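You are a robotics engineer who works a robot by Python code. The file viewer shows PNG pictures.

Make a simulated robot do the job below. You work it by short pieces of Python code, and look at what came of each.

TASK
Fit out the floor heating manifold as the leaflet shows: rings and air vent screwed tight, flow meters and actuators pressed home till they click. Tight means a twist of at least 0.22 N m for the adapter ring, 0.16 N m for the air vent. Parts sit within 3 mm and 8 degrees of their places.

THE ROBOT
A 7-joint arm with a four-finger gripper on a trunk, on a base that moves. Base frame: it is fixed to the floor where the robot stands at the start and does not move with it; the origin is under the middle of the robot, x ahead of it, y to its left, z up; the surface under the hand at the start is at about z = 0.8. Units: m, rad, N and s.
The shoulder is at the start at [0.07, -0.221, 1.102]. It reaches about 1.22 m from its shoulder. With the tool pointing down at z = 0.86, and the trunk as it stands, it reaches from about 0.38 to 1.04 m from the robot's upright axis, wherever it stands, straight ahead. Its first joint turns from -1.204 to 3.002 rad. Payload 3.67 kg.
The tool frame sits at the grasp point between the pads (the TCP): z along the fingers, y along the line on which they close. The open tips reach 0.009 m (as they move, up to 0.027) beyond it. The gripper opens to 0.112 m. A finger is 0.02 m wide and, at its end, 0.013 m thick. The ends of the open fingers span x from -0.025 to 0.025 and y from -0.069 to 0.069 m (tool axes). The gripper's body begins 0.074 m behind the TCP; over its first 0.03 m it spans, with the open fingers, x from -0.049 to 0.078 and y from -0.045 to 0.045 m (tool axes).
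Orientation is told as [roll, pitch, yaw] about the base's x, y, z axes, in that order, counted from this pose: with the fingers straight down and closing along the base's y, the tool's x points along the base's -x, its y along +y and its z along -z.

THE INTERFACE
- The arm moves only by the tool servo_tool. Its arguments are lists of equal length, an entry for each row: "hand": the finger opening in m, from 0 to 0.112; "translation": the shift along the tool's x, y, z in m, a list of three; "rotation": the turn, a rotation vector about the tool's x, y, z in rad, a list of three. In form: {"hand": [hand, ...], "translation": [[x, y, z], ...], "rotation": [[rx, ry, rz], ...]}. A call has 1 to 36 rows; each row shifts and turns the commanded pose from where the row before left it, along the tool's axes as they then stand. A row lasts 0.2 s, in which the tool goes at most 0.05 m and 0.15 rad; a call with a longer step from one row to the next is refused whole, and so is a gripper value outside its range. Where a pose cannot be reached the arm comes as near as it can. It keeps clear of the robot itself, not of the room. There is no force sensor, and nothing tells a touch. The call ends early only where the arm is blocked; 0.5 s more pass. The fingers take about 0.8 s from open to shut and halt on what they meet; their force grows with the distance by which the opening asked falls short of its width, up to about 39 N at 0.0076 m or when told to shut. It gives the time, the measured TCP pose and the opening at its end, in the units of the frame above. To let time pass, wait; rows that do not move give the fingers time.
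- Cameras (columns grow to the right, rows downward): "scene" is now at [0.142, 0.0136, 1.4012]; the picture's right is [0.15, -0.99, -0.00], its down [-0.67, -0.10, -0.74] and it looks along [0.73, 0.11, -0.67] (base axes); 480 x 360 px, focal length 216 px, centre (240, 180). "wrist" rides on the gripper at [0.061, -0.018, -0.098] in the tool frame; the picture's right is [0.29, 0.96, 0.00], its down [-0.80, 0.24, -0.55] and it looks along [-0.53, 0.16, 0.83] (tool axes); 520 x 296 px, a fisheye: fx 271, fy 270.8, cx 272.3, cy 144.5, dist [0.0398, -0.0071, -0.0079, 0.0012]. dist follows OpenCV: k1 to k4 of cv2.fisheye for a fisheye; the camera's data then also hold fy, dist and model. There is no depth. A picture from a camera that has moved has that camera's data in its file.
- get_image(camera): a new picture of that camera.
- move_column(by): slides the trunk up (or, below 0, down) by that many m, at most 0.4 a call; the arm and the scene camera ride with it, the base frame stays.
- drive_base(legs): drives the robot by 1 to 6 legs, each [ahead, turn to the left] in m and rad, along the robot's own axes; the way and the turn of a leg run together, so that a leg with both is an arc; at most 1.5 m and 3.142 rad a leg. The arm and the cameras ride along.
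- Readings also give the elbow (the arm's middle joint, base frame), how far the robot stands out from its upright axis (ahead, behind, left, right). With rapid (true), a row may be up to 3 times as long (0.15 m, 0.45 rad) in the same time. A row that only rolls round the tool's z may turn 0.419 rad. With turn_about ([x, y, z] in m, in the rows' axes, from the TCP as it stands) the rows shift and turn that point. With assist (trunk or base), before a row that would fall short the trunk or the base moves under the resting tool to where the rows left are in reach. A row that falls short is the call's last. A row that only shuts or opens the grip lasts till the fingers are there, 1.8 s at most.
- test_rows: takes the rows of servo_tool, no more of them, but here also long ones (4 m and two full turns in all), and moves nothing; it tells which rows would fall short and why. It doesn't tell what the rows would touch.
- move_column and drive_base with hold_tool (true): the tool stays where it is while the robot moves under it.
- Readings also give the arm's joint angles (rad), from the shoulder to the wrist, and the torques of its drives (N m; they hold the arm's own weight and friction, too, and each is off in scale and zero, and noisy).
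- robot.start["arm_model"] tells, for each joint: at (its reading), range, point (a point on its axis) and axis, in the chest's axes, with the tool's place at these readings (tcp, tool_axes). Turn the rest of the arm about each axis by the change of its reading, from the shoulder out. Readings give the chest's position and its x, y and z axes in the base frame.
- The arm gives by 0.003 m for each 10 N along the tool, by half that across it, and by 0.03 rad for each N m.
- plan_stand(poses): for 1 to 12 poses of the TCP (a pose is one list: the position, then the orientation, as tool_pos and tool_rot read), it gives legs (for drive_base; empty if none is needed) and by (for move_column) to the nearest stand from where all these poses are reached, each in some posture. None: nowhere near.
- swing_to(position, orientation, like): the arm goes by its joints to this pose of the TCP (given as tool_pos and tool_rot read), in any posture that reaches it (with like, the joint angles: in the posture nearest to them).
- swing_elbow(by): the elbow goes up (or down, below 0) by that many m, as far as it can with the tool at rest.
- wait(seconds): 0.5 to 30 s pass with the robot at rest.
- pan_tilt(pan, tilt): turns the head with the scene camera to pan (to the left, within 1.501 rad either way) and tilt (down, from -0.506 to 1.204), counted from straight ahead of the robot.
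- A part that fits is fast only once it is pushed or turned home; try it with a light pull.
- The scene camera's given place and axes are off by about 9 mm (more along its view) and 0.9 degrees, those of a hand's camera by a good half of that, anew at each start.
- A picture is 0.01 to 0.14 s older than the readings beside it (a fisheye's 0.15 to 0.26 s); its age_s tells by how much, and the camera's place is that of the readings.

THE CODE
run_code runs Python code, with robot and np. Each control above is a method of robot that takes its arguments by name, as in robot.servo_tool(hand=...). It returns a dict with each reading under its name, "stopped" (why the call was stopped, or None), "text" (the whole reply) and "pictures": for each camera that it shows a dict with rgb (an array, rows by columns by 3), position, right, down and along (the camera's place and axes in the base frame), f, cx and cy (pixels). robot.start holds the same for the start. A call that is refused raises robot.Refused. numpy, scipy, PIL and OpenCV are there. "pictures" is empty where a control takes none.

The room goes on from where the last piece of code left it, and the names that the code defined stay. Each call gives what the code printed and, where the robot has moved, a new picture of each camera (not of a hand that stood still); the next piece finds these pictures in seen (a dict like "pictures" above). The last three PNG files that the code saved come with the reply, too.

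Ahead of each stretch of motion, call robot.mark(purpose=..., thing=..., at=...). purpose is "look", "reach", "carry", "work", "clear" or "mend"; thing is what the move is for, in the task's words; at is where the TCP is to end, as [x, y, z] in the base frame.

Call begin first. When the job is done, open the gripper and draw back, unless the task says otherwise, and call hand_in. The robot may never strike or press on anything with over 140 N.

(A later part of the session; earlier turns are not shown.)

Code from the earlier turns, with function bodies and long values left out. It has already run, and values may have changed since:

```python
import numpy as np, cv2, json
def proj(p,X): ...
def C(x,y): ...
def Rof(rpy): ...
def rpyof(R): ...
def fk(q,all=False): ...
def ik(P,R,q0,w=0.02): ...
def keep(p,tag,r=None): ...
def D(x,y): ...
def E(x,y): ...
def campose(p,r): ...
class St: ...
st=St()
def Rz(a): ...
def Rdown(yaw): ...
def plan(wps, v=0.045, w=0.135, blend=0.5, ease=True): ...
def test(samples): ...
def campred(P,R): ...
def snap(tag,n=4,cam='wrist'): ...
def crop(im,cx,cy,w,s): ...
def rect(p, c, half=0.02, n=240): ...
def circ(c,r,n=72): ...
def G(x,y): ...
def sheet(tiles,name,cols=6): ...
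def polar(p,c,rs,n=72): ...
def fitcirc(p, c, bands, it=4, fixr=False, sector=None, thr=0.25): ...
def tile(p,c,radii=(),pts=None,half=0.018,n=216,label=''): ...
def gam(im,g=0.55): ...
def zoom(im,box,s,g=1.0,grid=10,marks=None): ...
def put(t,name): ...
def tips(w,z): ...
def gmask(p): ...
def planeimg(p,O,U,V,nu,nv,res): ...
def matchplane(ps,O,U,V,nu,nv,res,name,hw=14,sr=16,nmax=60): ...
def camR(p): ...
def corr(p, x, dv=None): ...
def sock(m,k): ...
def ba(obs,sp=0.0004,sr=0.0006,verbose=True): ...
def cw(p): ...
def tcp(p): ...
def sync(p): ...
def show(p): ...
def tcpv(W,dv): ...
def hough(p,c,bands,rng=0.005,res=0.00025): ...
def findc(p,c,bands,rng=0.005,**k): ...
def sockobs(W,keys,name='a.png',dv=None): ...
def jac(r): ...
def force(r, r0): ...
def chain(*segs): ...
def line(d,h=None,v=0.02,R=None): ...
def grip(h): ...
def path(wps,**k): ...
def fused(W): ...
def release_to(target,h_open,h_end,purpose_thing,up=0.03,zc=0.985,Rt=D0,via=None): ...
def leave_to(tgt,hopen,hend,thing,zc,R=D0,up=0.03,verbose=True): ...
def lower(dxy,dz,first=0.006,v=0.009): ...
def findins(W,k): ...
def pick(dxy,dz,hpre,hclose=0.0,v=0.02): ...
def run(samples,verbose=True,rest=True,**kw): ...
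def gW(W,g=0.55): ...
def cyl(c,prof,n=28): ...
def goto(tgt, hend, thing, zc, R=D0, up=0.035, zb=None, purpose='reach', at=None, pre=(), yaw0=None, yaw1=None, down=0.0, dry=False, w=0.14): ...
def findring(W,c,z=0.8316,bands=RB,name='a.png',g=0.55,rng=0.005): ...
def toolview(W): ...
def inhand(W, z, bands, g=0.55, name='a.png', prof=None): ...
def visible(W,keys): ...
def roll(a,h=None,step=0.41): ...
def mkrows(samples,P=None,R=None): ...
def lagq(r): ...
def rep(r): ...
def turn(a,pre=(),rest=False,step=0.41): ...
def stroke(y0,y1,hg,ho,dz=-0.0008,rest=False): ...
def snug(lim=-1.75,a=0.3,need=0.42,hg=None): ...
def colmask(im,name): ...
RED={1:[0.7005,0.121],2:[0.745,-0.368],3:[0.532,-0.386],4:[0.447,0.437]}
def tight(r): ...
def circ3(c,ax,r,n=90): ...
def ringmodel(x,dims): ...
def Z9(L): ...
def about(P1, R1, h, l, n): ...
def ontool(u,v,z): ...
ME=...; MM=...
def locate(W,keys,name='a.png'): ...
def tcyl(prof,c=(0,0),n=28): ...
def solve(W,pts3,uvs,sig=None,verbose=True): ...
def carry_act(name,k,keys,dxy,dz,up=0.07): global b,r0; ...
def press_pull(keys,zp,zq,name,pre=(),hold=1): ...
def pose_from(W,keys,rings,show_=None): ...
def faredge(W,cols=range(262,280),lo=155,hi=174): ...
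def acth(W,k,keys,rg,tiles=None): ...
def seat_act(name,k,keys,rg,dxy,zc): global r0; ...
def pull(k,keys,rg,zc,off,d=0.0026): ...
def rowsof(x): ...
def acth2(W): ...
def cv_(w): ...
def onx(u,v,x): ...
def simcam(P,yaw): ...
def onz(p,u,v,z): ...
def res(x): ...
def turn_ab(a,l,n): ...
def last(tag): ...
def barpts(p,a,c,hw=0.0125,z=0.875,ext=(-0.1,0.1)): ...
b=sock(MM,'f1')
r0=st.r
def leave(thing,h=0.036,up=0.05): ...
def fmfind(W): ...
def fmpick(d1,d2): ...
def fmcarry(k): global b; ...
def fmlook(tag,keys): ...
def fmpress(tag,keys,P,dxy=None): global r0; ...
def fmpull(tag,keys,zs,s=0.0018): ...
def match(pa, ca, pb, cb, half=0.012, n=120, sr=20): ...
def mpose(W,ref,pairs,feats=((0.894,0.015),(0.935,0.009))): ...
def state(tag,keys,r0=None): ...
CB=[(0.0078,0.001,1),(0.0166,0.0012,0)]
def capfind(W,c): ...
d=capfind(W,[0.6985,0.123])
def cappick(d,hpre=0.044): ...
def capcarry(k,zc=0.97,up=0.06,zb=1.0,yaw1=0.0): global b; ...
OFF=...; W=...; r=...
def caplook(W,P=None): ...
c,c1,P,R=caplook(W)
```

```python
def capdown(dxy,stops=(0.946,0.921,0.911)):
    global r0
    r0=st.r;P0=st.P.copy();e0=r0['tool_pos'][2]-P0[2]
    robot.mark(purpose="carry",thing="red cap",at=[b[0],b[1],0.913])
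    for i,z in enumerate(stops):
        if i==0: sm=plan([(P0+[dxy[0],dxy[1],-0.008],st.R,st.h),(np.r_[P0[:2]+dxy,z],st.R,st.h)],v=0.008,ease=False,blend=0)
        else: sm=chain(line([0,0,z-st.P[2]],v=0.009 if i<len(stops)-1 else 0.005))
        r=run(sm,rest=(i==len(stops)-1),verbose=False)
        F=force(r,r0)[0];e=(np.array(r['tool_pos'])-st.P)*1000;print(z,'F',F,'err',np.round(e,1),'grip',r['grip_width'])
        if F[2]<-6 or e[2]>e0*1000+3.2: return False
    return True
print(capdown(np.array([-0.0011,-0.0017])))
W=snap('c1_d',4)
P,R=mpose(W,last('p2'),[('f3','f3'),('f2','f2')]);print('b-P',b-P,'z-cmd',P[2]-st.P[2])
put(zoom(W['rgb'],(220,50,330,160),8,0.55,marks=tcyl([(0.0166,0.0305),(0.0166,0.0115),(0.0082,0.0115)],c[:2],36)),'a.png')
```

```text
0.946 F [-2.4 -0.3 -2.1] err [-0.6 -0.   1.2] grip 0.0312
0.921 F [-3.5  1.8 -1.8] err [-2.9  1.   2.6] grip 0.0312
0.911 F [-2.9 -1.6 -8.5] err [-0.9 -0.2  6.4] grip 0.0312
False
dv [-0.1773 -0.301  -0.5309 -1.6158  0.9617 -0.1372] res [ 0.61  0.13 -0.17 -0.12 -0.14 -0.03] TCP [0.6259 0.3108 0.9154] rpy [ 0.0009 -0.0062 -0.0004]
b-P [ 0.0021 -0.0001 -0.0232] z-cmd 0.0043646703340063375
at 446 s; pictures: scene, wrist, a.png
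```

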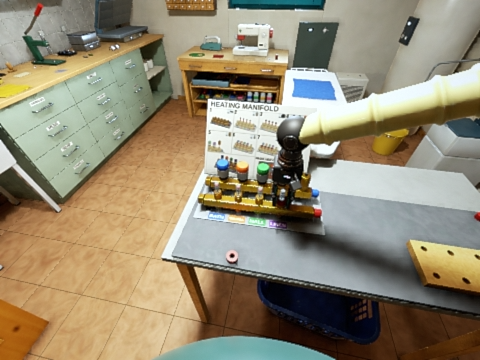

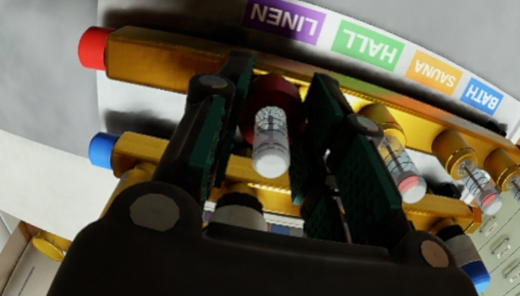

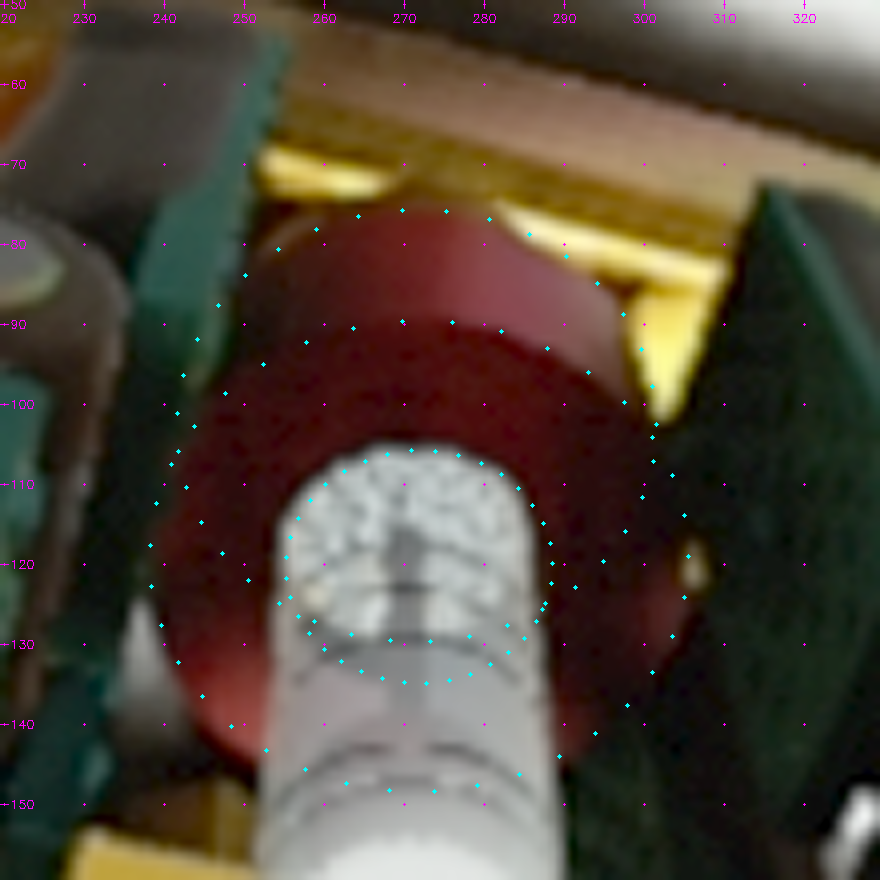

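```python
robot.mark(purpose="work",thing="red cap",at=[b[0],b[1],0.915])
r=run(chain(line([0,0,-0.004],v=0.004)));print(force(r,r0)[0])
W2=snap('c1_e',4)
P2,R2=mpose(W2,last('c1_d'),[('f3','f3'),('f2','f2'),('f1','f1')]);print('b-P',b-P2,'z-cmd',P2[2]-st.P[2])
sheet([zoom(w['rgb'],(230,60,320,190),6,0.55) for w in (W,W2)],'a.png',2)
w=last('p2');p=corr(w,ME,w['dv']);f3=sock(MM,'f3')
mk=proj(p,cyl(f3,[(0.0127,0.8921),(0.0123,0.8965),(0.0075,0.8965),(0.006,0.9373)],40))
put(np.hstack([zoom(w['rgb'],(345,85,430,195),8,0.8,marks=mk),zoom(w['rgb'],(345,85,430,195),8,0.8,grid=0)]),'c.png')
```

```text
t 446.9 stop None cmd [0.6295 0.3095 0.907 ] meas-cmd mm [-0.8 -0.2 10.1] rot [ 0.001 -0.008  0.   ] grip 0.0305 q [2.18, 0.52, 0.934, 2.079, -1.225, -1.082, 1.356]
[  1.6   3.  -19.4]
dv [-0.0668 -0.7557 -0.3239 -2.9325 -1.2114  5.8307] res [ 0.06  0.1  -0.12  0.09 -0.27  0.58 -0.45  0.65 -0.4   0.69  1.43 -2.37] TCP [0.6263 0.3107 0.9154] rpy [-0.0013 -0.0104  0.0059]
b-P [ 0.0018  0.     -0.0232] z-cmd 0.0083843797764529
at 447 s; pictures: scene, wrist, a.png, c.png
```

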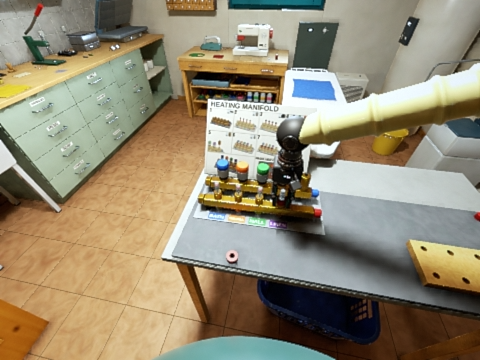

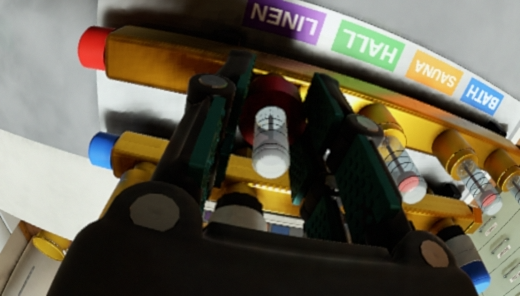

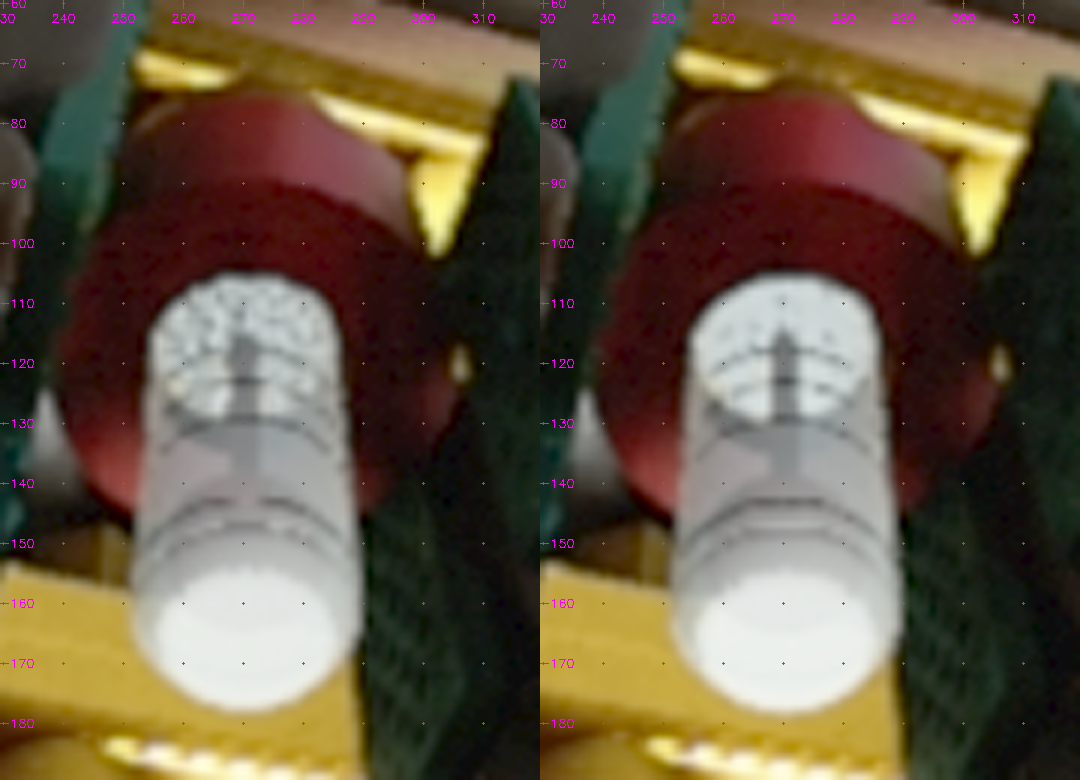

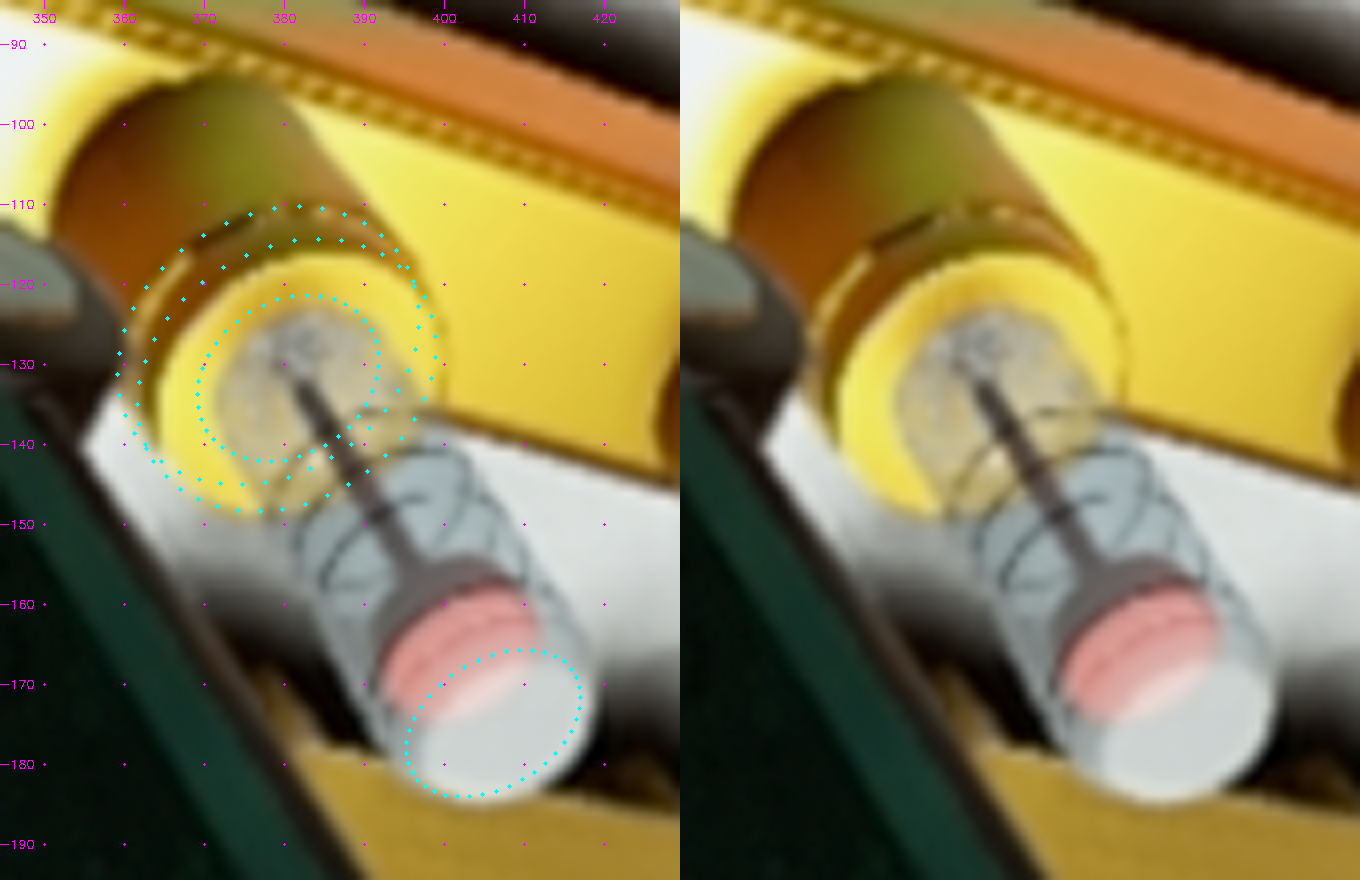

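```python
w=last('fm4_h');p,P_,R_=fused(gW(w,0.6))
cc,Rr,pts=findc(p,[*RED[3],0.829],CB,rng=0.006);print('cap3',cc,Rr)
t1=tile(p,[cc[0]+0.01,cc[1]+0.01,0.832],half=0.05,n=700)
print([onz(p,u,v,0.832) for u,v in [(249,1),(245,20),(241,45)]])
for tag in ['fm2_h','fm1_h','fm1_g']:
    w=last(tag);p2_=fused(gW(w,0.8))[0];print(tag,findc(p2_,[*RED[2],0.829],CB,rng=0.008)[:2])
put(np.hstack([t1,cv2.resize(zoom(last('fm4_h')['rgb'],(150,0,290,140),5,0.5),(700,700))]),'a.png')
```

```text
cap3 [ 0.5317 -0.3863  0.829 ] [0.0081 0.0171]
[array([ 0.5222, -0.3529,  0.832 ]), array([ 0.5341, -0.3522,  0.832 ]), array([ 0.55  , -0.3506,  0.832 ])]
fm2_h (array([ 0.7447, -0.3674,  0.829 ]), array([0.0077, 0.0166]))
fm1_h (array([ 0.7474, -0.3712,  0.829 ]), array([0.0076, 0.0166]))
fm1_g (array([ 0.7442, -0.3678,  0.829 ]), array([0.0076, 0.0167]))
at 447 s; pictures: a.png
```

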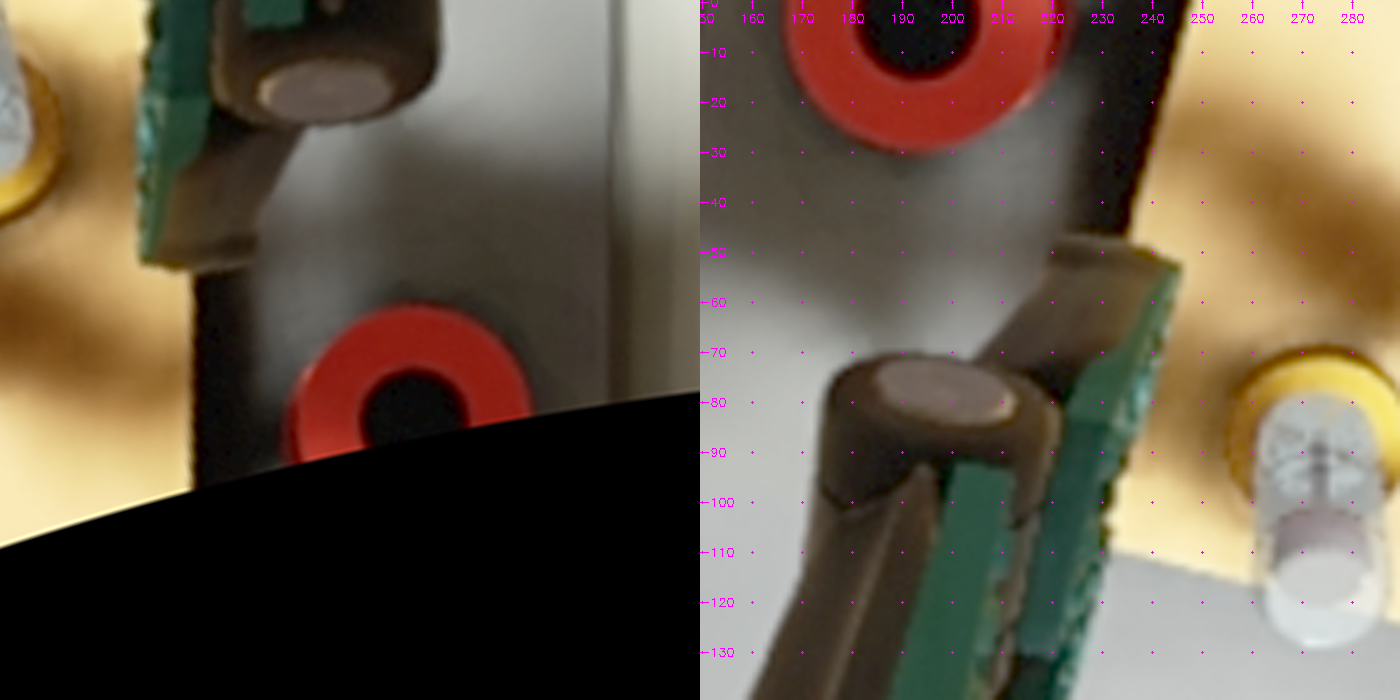

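```python
def capleave(zs=0.9148):
    robot.mark(purpose="clear",thing="red cap",at=(st.P+[0,0,0.07]).tolist())
    return run(chain(line([0,0,zs-0.001-st.P[2]],v=0.008),grip(0.045)),rest=False,verbose=False)
capleave()
r=goto([0.7455,-0.368,0.870],0.05,"red cap",0.995,up=0.065,zb=0.92,yaw1=0.0,down=0.025,at=[0.745,-0.368,0.84])
W=snap('c2_h',4)
d=capfind(W,[0.745,-0.368])
```

```text
t 453.0 stop None cmd [ 0.7455 -0.368   0.87  ] meas-cmd mm [-2.3  1.4  3.1] rot [-0.001 -0.006  0.002] grip 0.0496 q [2.271, 1.281, 0.667, 1.45, -1.368, -1.367, 0.112]
cap [ 0.7455 -0.3694  0.829 ] [  2.226   -2.6816 -43.2279] [0.0078 0.0168] P [ 0.7433 -0.3667  0.8722]
at 453 s; pictures: scene, wrist, a.png
```

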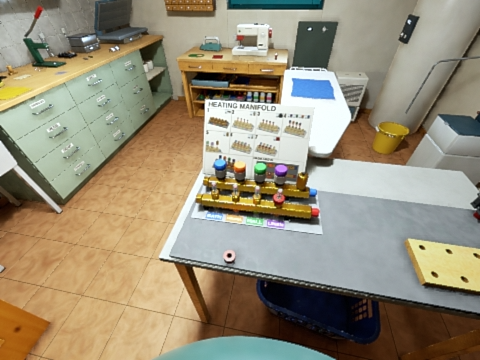

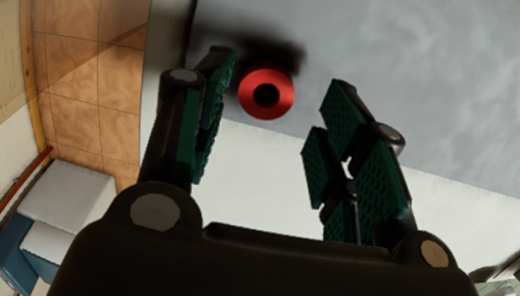

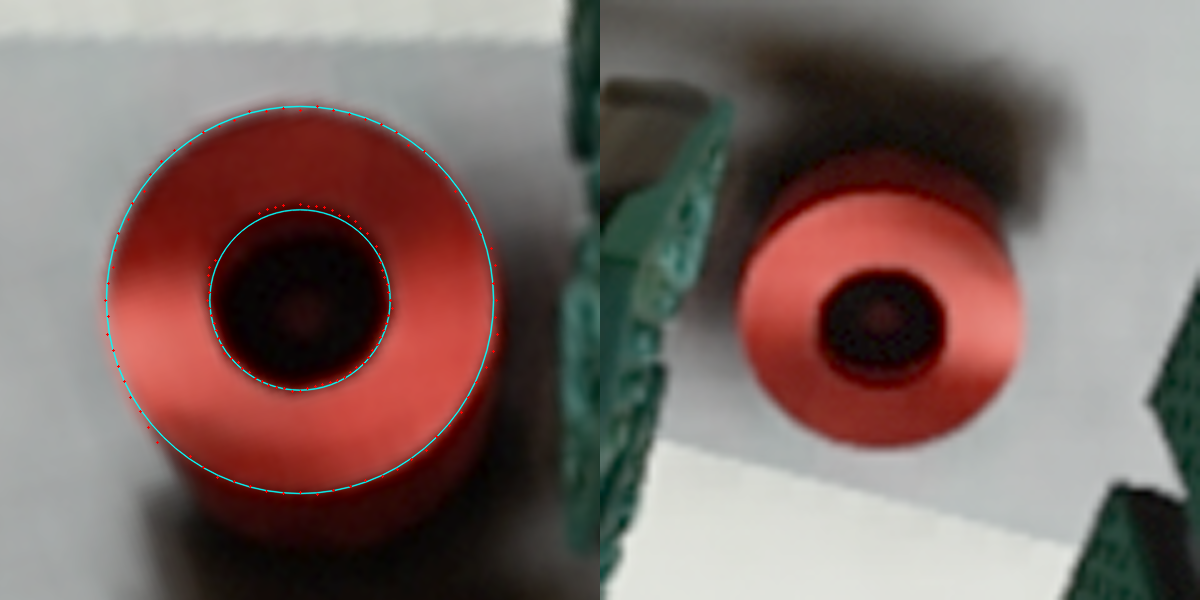

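```python
r=cappick(d+[0.0004,0,0])
if 0.029<r['grip_width']<0.035:
    OFF=np.array([0.0018,0.0,0])
    r=capcarry('f3',zc=0.95,up=0.04,zb=1.003)
    W=snap('c2_f',6)
    P,R=mpose(W,last('c1_f'),[('f3','f2'),('f2','f1')]);print('b in tool',R.T@(b+[0,0,0.045]-P))
    c,c1,P,R=caplook(W)
```

```text
t 454.9 stop None cmd [ 0.7477 -0.3707  0.8383] meas-cmd mm [-1.6  0.4  1.5] rot [ 0.004 -0.003  0.004] grip 0.0313 q [2.222, 1.269, 0.648, 1.429, -1.349, -1.306, 0.094]
t 460.1 stop None cmd [0.6284 0.3807 0.977 ] meas-cmd mm [-1.2 -0.9  0.8] rot [ 0.004 -0.003  0.004] grip 0.0313 q [2.22, 0.414, 1.03, 1.998, -1.096, -1.141, 1.365]
dv [ 0.2943 -1.3754  0.8116  0.8982  0.7843  1.7772] res [ 0.15  0.09 -0.6   0.21  0.34 -0.44  1.08  0.14] TCP [0.6258 0.3795 0.9784] rpy [ 0.0039 -0.0021  0.0052]
b in tool [-0.0007  0.001   0.0413]
in hand [-0.0019  0.0004  0.0115] [0.0085 0.0169]
flange [ 0.7352 -1.4193  4.3555] [0.0123 0.007 ] in tool [-0.0014 -0.0006  0.0819]
at 460 s; pictures: scene, wrist, a.png, c.png
```

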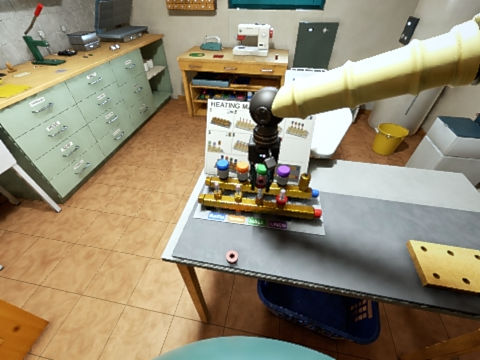

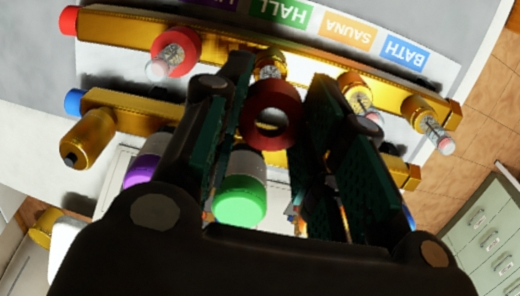

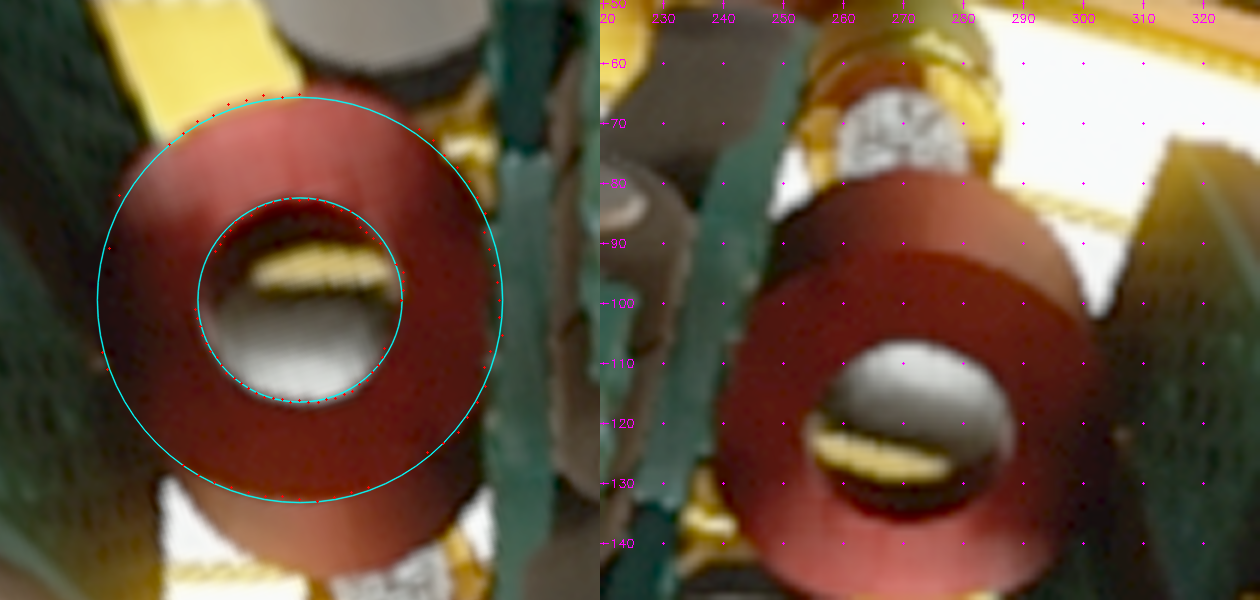

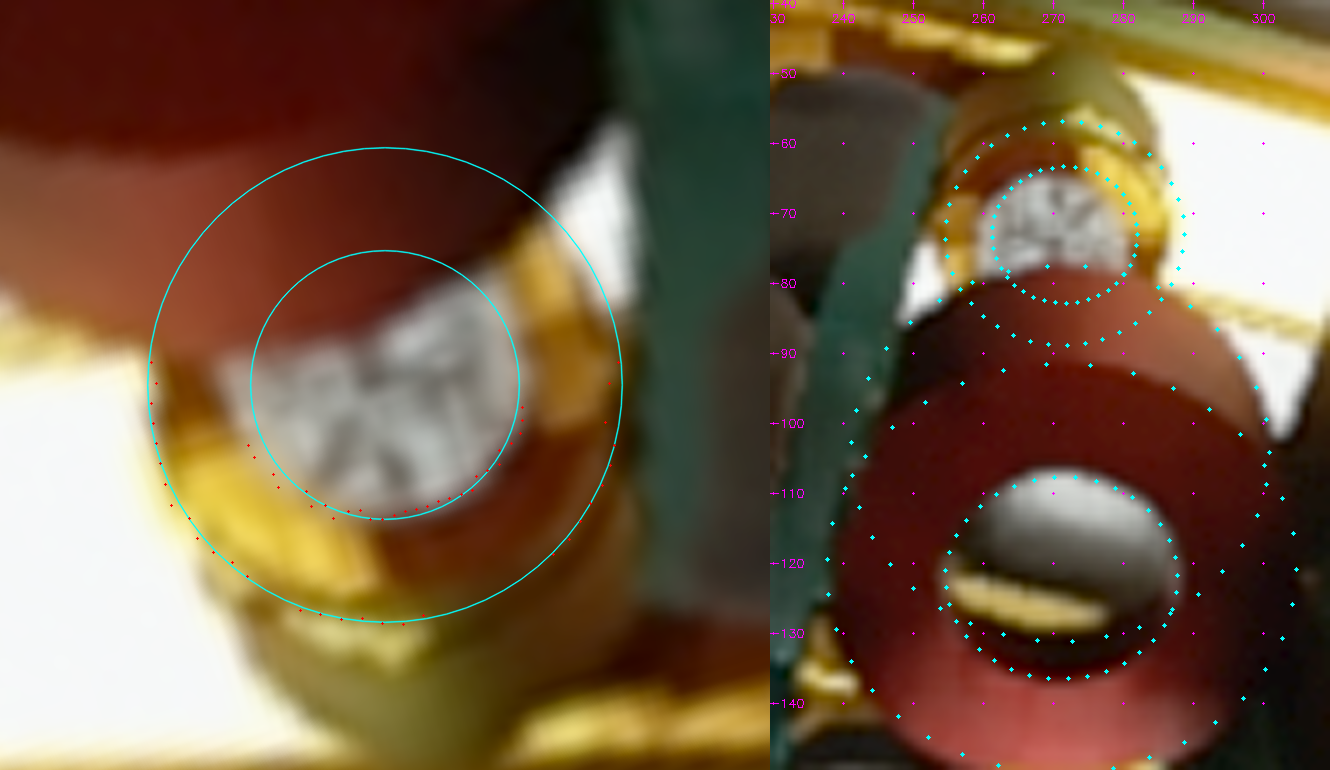

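```python
print(capdown(np.array([-0.0001,-0.0009]),stops=(0.946,0.921,0.9095)))
W=snap('c2_d',4)
P,R=mpose(W,last('c1_d'),[('f3','f2'),('f2','f1')]);print('b-P',b-P,'z-cmd',P[2]-st.P[2])
sheet([zoom(w['rgb'],(230,60,320,190),6,0.55) for w in (last('c1_d'),W)],'a.png',2)
```

```text
0.946 F [-1.6 -4.3  1.3] err [-1.2 -0.1  1.2] grip 0.0313
0.921 F [-2.2 -4.9 -0.3] err [-1.6 -0.3  4.3] grip 0.0313
False
dv [ 0.0997 -0.7691 -0.005   0.2466  1.373  -0.8523] res [-0.42 -0.09  0.5  -0.45 -0.01  0.38 -0.22  0.19] TCP [0.6252 0.3804 0.9237] rpy [ 0.0055 -0.0044  0.0042]
b-P [ 0.0014  0.0003 -0.0315] z-cmd 0.0026667965066859978
at 462 s; pictures: scene, wrist, a.png
```

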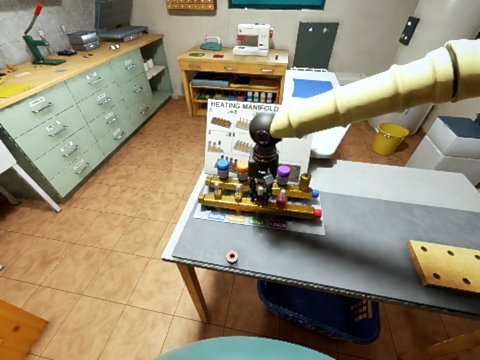

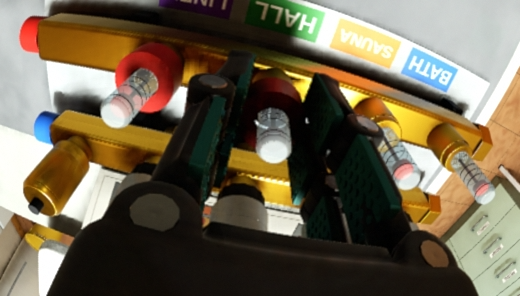

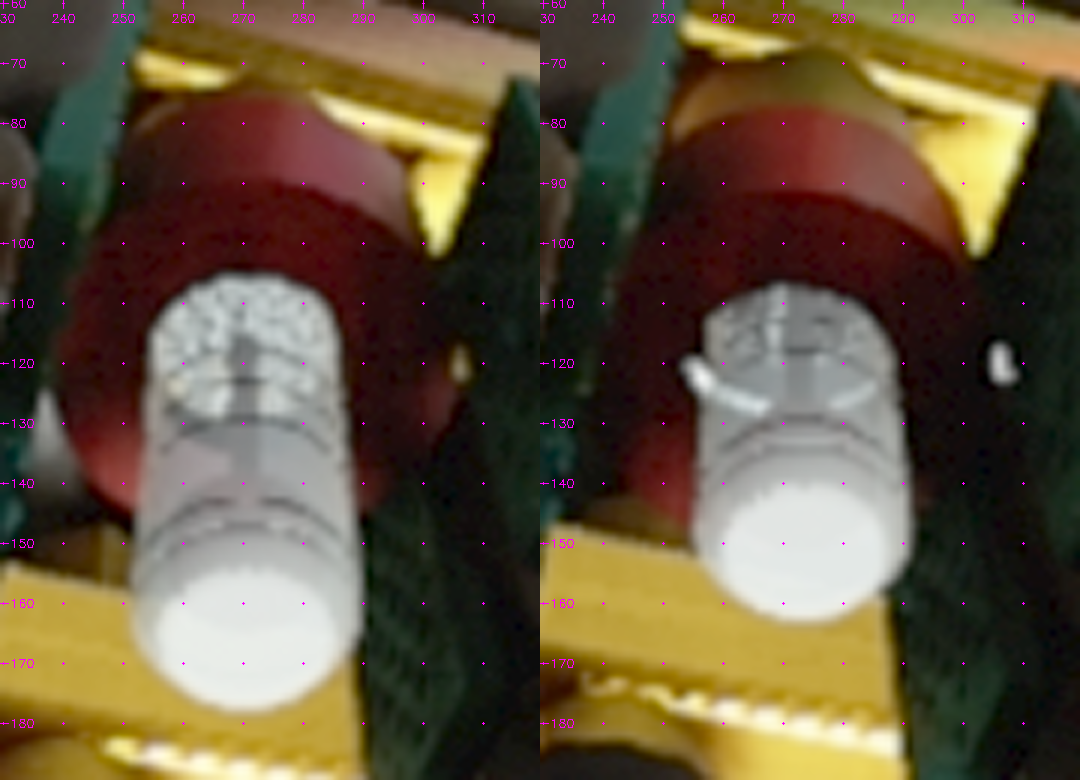

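```python
robot.mark(purpose="carry",thing="red cap",at=[b[0],b[1],0.915])
r=run(chain(line([0,0.0009,-0.0005]),line([0,0,0.9095-0.9205],v=0.005)));print(force(r,r0)[0])
W=snap('c2_e',4)
P,R=mpose(W,last('c1_d'),[('f3','f2'),('f2','f1')]);print('b-P',b-P,'z-cmd',P[2]-st.P[2])
sheet([zoom(w['rgb'],(230,60,320,190),6,0.55) for w in (last('c1_d'),W)],'a.png',2)
```

```text
t 463.7 stop None cmd [0.6283 0.3807 0.9095] meas-cmd mm [-1.8 -0.4  4.4] rot [ 0.003 -0.006  0.005] grip 0.0313 q [2.159, 0.386, 0.969, 2.014, -1.18, -1.052, 1.407]
[-1.5 -3.1 -5.5]
dv [-0.4299  0.4254 -0.5158 -1.1061  0.1765  1.1657] res [-0.11 -0.01  0.81 -0.   -0.01 -0.04 -0.44  0.05] TCP [0.625  0.381  0.9138] rpy [ 0.0033 -0.0058  0.004 ]
b-P [ 0.0017 -0.0003 -0.0216] z-cmd 0.004291093285293313
at 464 s; pictures: scene, wrist, a.png
```

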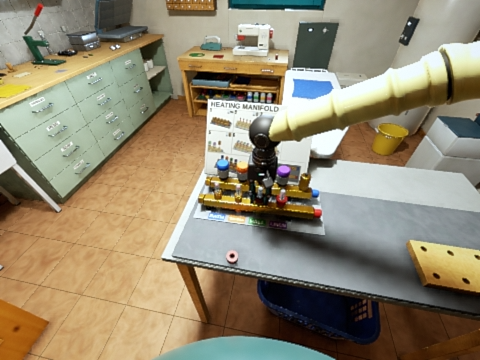

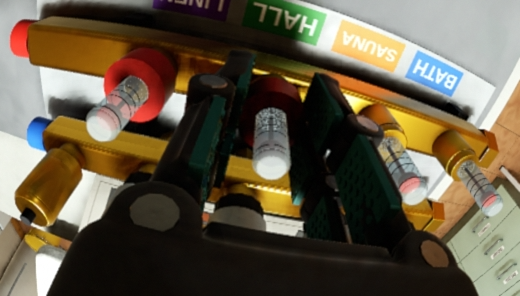

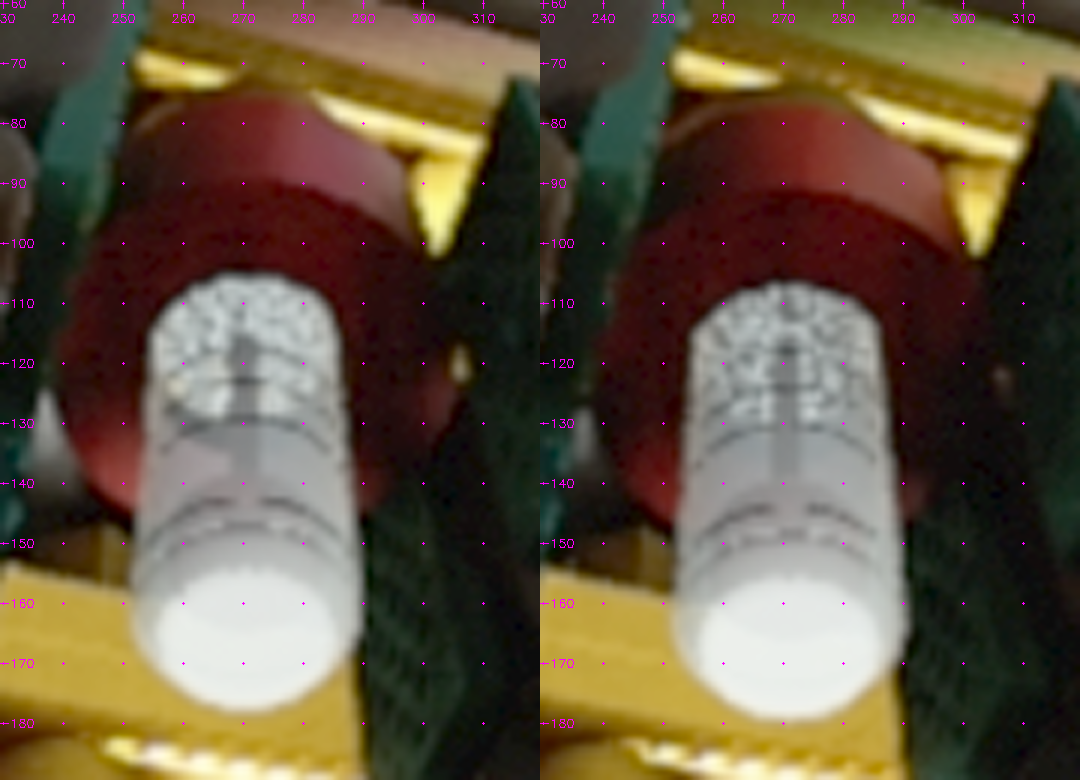

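```python
capleave(0.9135)
r=goto([0.533,-0.387,0.872],0.05,"red cap",0.995,up=0.065,zb=0.925,yaw1=-1.57,down=0.025,at=[0.532,-0.386,0.84])
W=snap('c3_h',4)
d=capfind(W,[0.5317,-0.3863])
p,P,R=fused(gW(W,0.7));cc=P+d
t=tile(p,[cc[0],cc[1],0.832],half=0.06,n=840)
for y in (0.026,0.032): cv2.line(t,(int(420-y*7000),0),(int(420-y*7000),840),(0,255,255),1)
put(t,'c.png')
```

```text
t 470.1 stop None cmd [ 0.533 -0.387  0.872] meas-cmd mm [-2.3  0.2  3.1] rot [ 0.    -0.005 -0.001] grip 0.0493 q [2.492, 1.869, 0.871, 1.869, -1.754, -1.826, 1.689]
cap [ 0.5318 -0.3858  0.829 ] [  0.8891   0.9309 -44.5897] [0.0079 0.017 ] P [ 0.5309 -0.3868  0.8736]
at 470 s; pictures: scene, wrist, a.png, c.png
```

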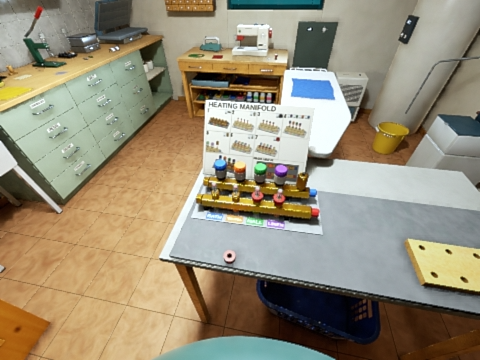

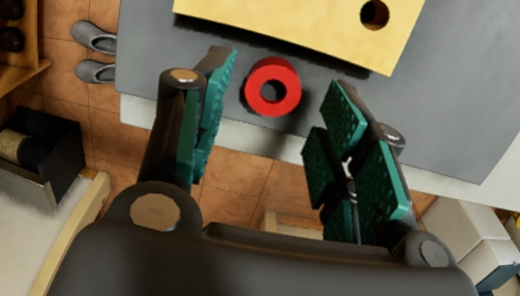

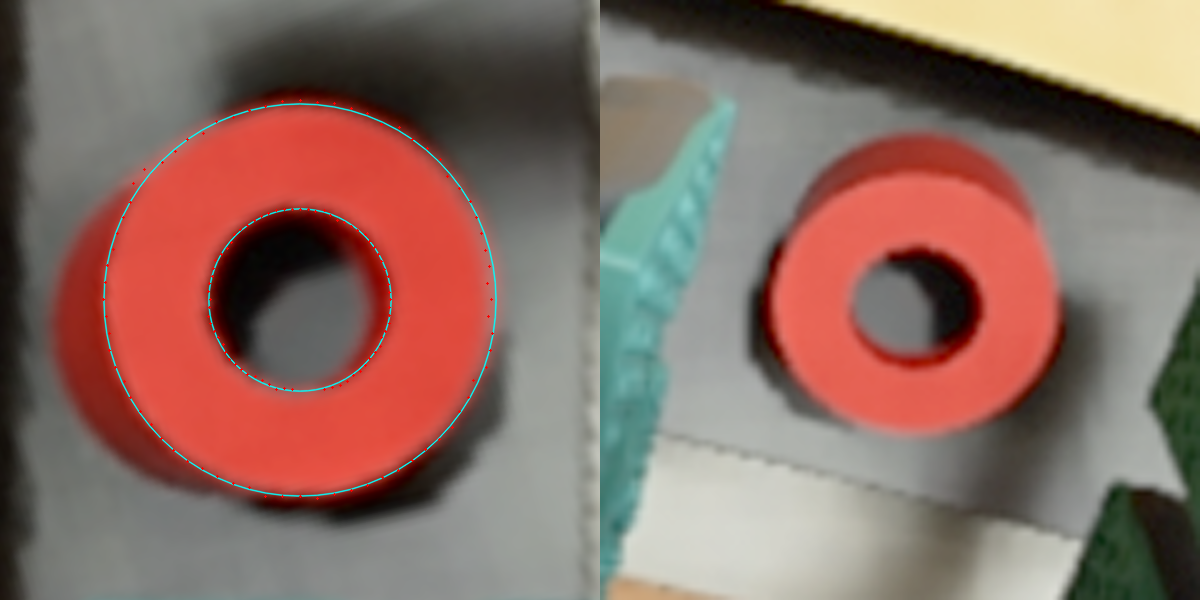

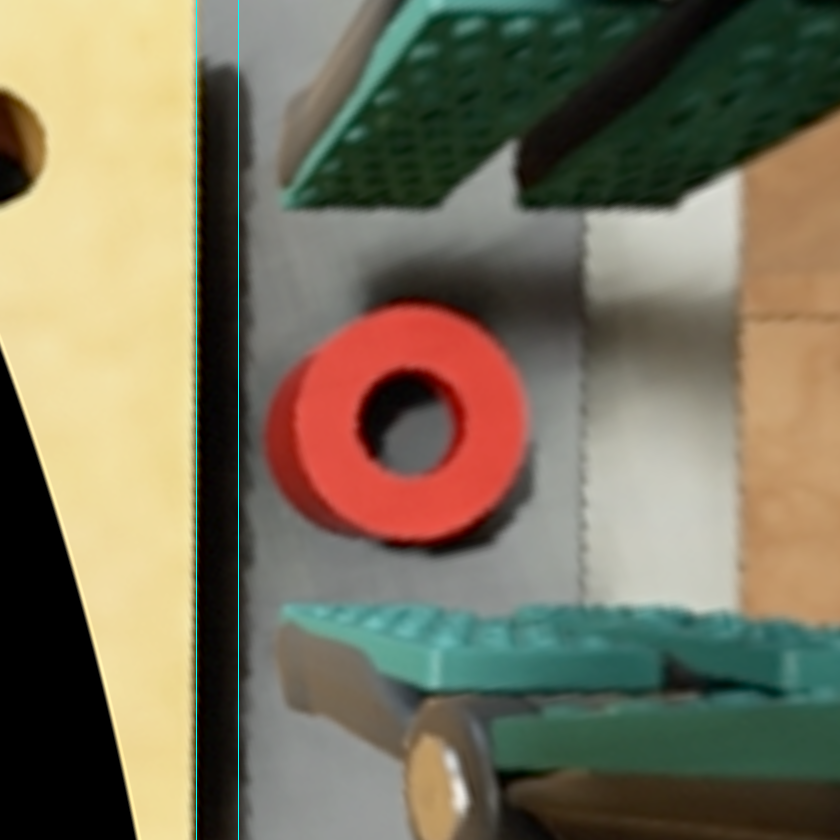

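```python
r=cappick(d+[0.0004,-0.0008,0])
if 0.029<r['grip_width']<0.035:
    OFF=np.array([0.0018,0.0003,0])
    r=capcarry('f2',zc=0.96,up=0.05,zb=1.003)
    W=snap('c3_f',6)
    P,R=mpose(W,last('c2_f'),[('f2','f1'),('f4','f3')]);print('b in tool',R.T@(b+[0,0,0.045]-P))
    c,c1,P,R=caplook(W)
```

```text
t 472.0 stop None cmd [ 0.5339 -0.3869  0.8389] meas-cmd mm [-1.  -1.1  2.1] rot [-0.001 -0.005 -0.001] grip 0.0314 q [2.466, 1.876, 0.833, 1.868, -1.777, -1.763, 1.688]
t 477.8 stop None cmd [0.627  0.4509 0.977 ] meas-cmd mm [-3.4 -0.7  2.7] rot [ 0.001 -0.005 -0.002] grip 0.0314 q [2.089, 0.332, 1.196, 1.911, -1.157, -1.248, 1.473]
dv [ 1.0831 -1.2823 -1.2645  0.6412 -1.524  -2.9798] res [ 0.23  0.02 -0.49  0.25  0.46 -0.36 -0.2   0.02] TCP [0.6237 0.4504 0.9777] rpy [ 0.0024 -0.002  -0.0034]
b in tool [-0.0014  0.0001  0.0406]
in hand [0.0002 0.0002 0.0115] [0.0087 0.017 ]
flange [ 1.4936 -1.0493  4.3555] [0.0129 0.0078] in tool [-0.0028 -0.001   0.0812]
at 478 s; pictures: scene, wrist, a.png, c.png
```

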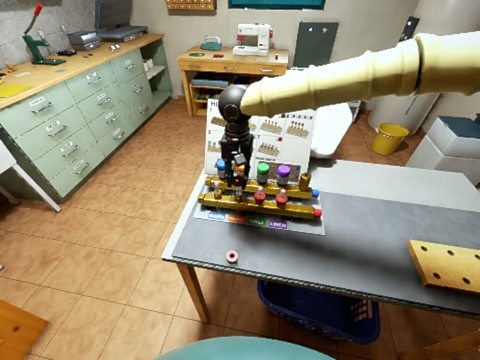

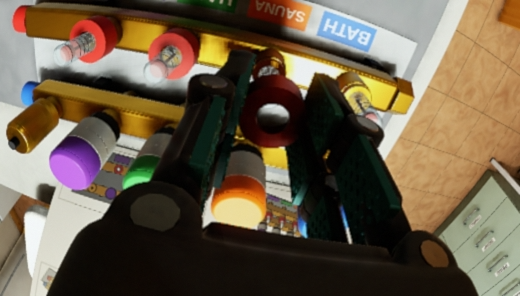

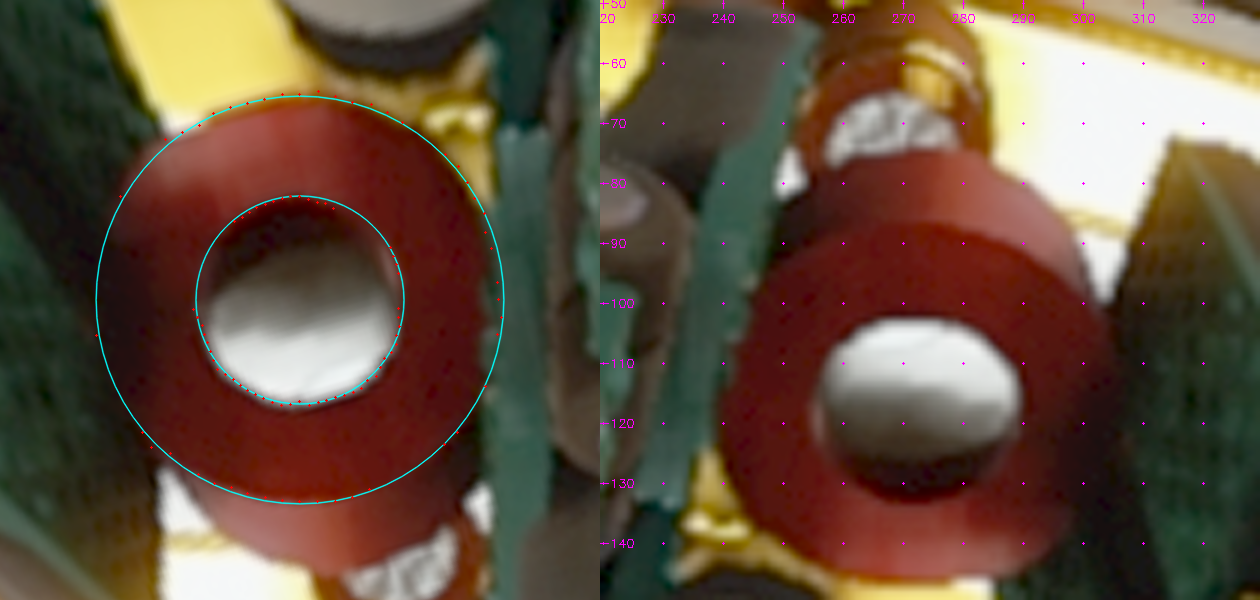

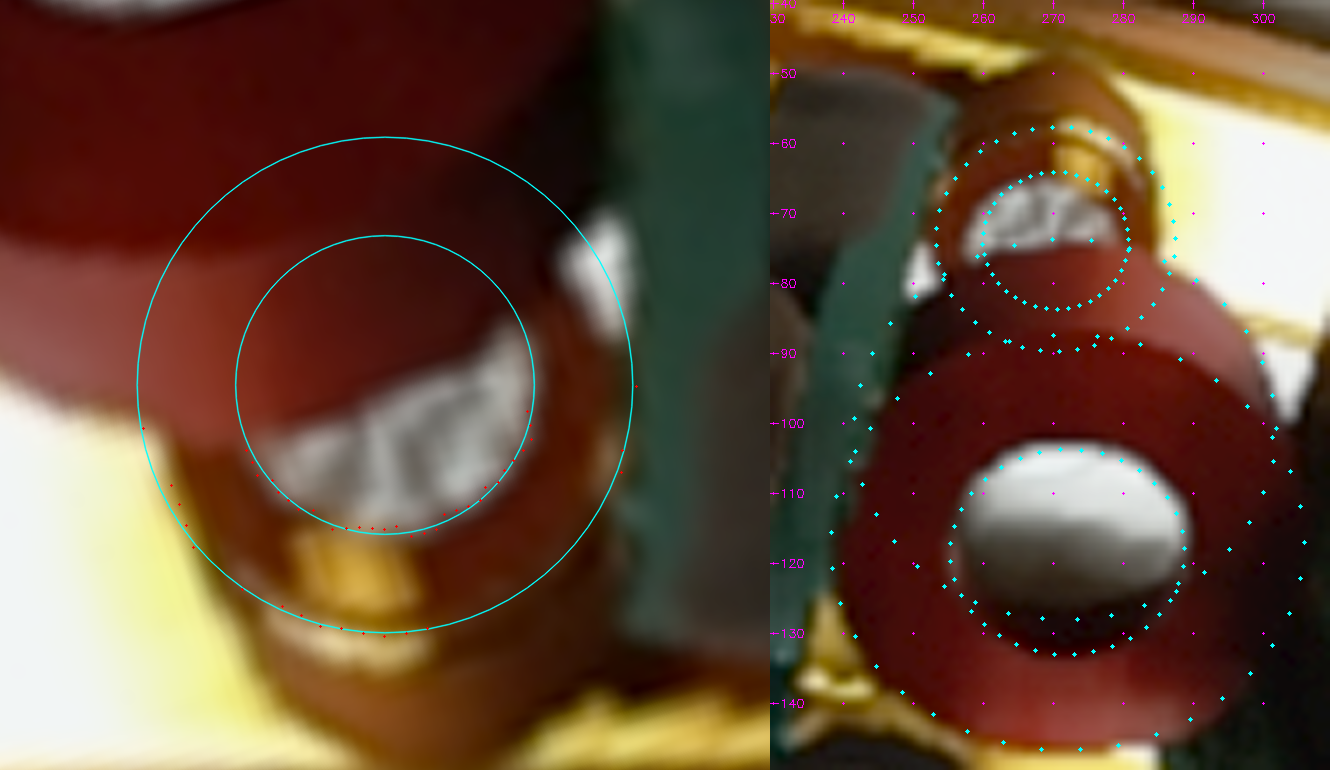

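```python
def capdown(dxy,stops=(0.946,0.9095)):
    global r0
    r0=st.r;P0=st.P.copy()
    robot.mark(purpose="carry",thing="red cap",at=[b[0],b[1],0.915])
    sm=plan([(P0+[dxy[0],dxy[1],-0.008],st.R,st.h),(np.r_[P0[:2]+dxy,stops[0]],st.R,st.h)],v=0.008,ease=False,blend=0)
    r=run(sm,rest=False,verbose=False)
    F=force(r,r0)[0];e=(np.array(r['tool_pos'])-st.P)*1000;print('F',F,'err',np.round(e,1))
    if F[2]<-6 or e[2]>5.5: return False
    r=run(chain(line([0,0,0.929-st.P[2]],v=0.009),line([0,0,stops[1]-0.929],v=0.005)),verbose=False)
    F=force(r,r0)[0];e=(np.array(r['tool_pos'])-st.P)*1000;print('F',F,'err',np.round(e,1),r['grip_width'])
    return True
print(capdown(np.array([0.0025,-0.0006])))
W=snap('c3_d',4)
P,R=mpose(W,last('c2_e'),[('f2','f1'),('f4','f3')]);print('b-P',b-P,'z-cmd',P[2]-st.P[2])
sheet([zoom(w['rgb'],(230,60,320,190),6,0.55) for w in (last('c1_d'),W)],'a.png',2)
```

```text
F [-1.2 -3.4  1.4] err [-1.6 -0.7  3.8]
F [-0.8 -2.6 -6.1] err [-1.6  0.4  6. ] 0.0314
True
dv [-0.9092  1.3356 -0.393  -1.1696 -2.065   4.4974] res [-0.96  0.31  1.63 -1.98  0.06  0.65 -0.16 -0.15] TCP [0.6256 0.4518 0.9151] rpy [-0.0006 -0.0036  0.0007]
b-P [-0.0004 -0.0012 -0.023 ] z-cmd 0.005619858906917075
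at 481 s; pictures: scene, wrist, a.png
```

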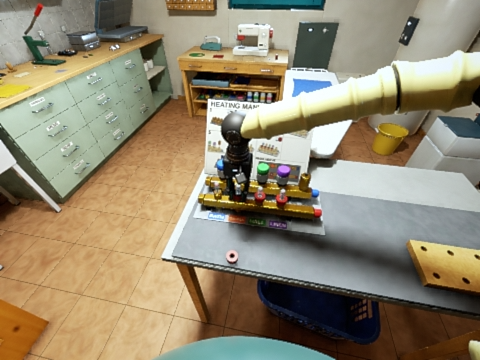

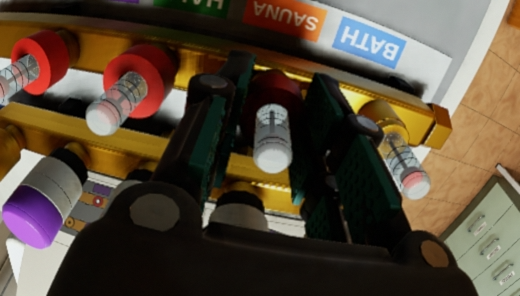

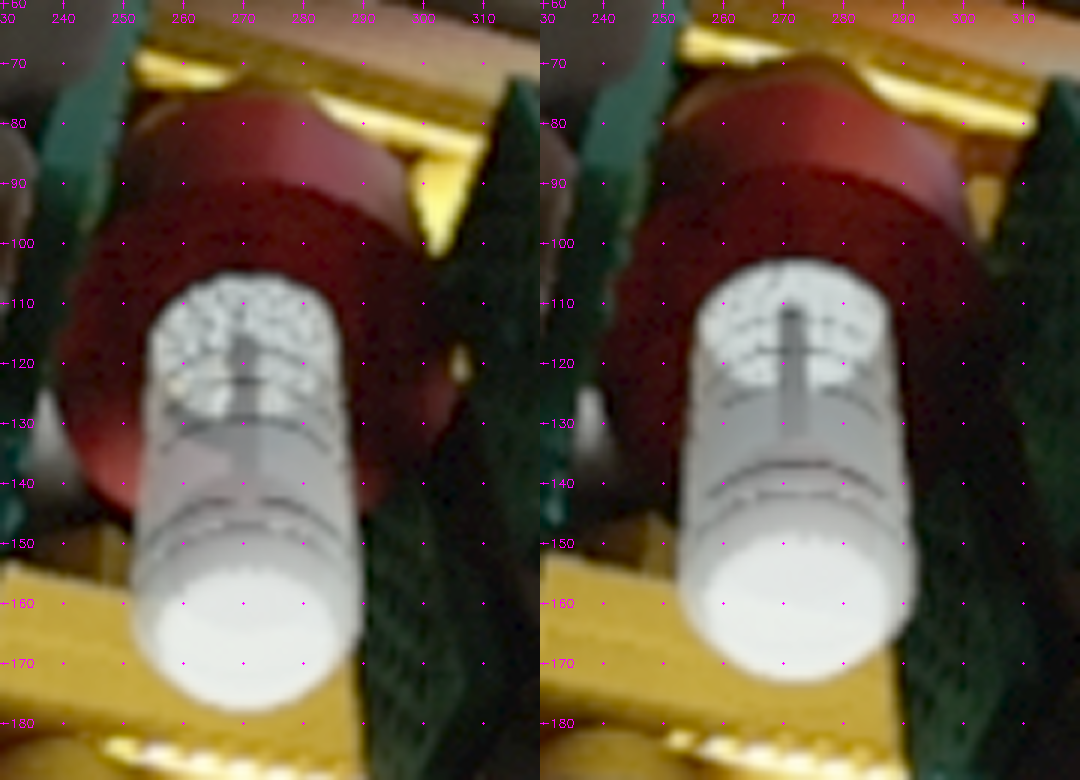

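```python
capleave(0.9148)
r=goto([0.448,0.437,0.871],0.05,"red cap",0.99,up=0.065,zb=0.945,yaw1=0.0,down=0.03,at=[0.447,0.437,0.84])
W=snap('c4_h',4)
d=capfind(W,[0.447,0.437])
```

```text
t 483.5 stop None cmd [0.448 0.437 0.871] meas-cmd mm [-2.   0.5  1.6] rot [ 0.003 -0.003 -0.004] grip 0.0491 q [2.079, 0.253, 1.112, 2.292, -1.374, -1.023, 1.923]
cap [0.4485 0.434  0.829 ] [  2.1767  -3.2322 -42.9846] [0.0078 0.0169] P [0.4463 0.4373 0.872 ]
at 483 s; pictures: scene, wrist, a.png
```

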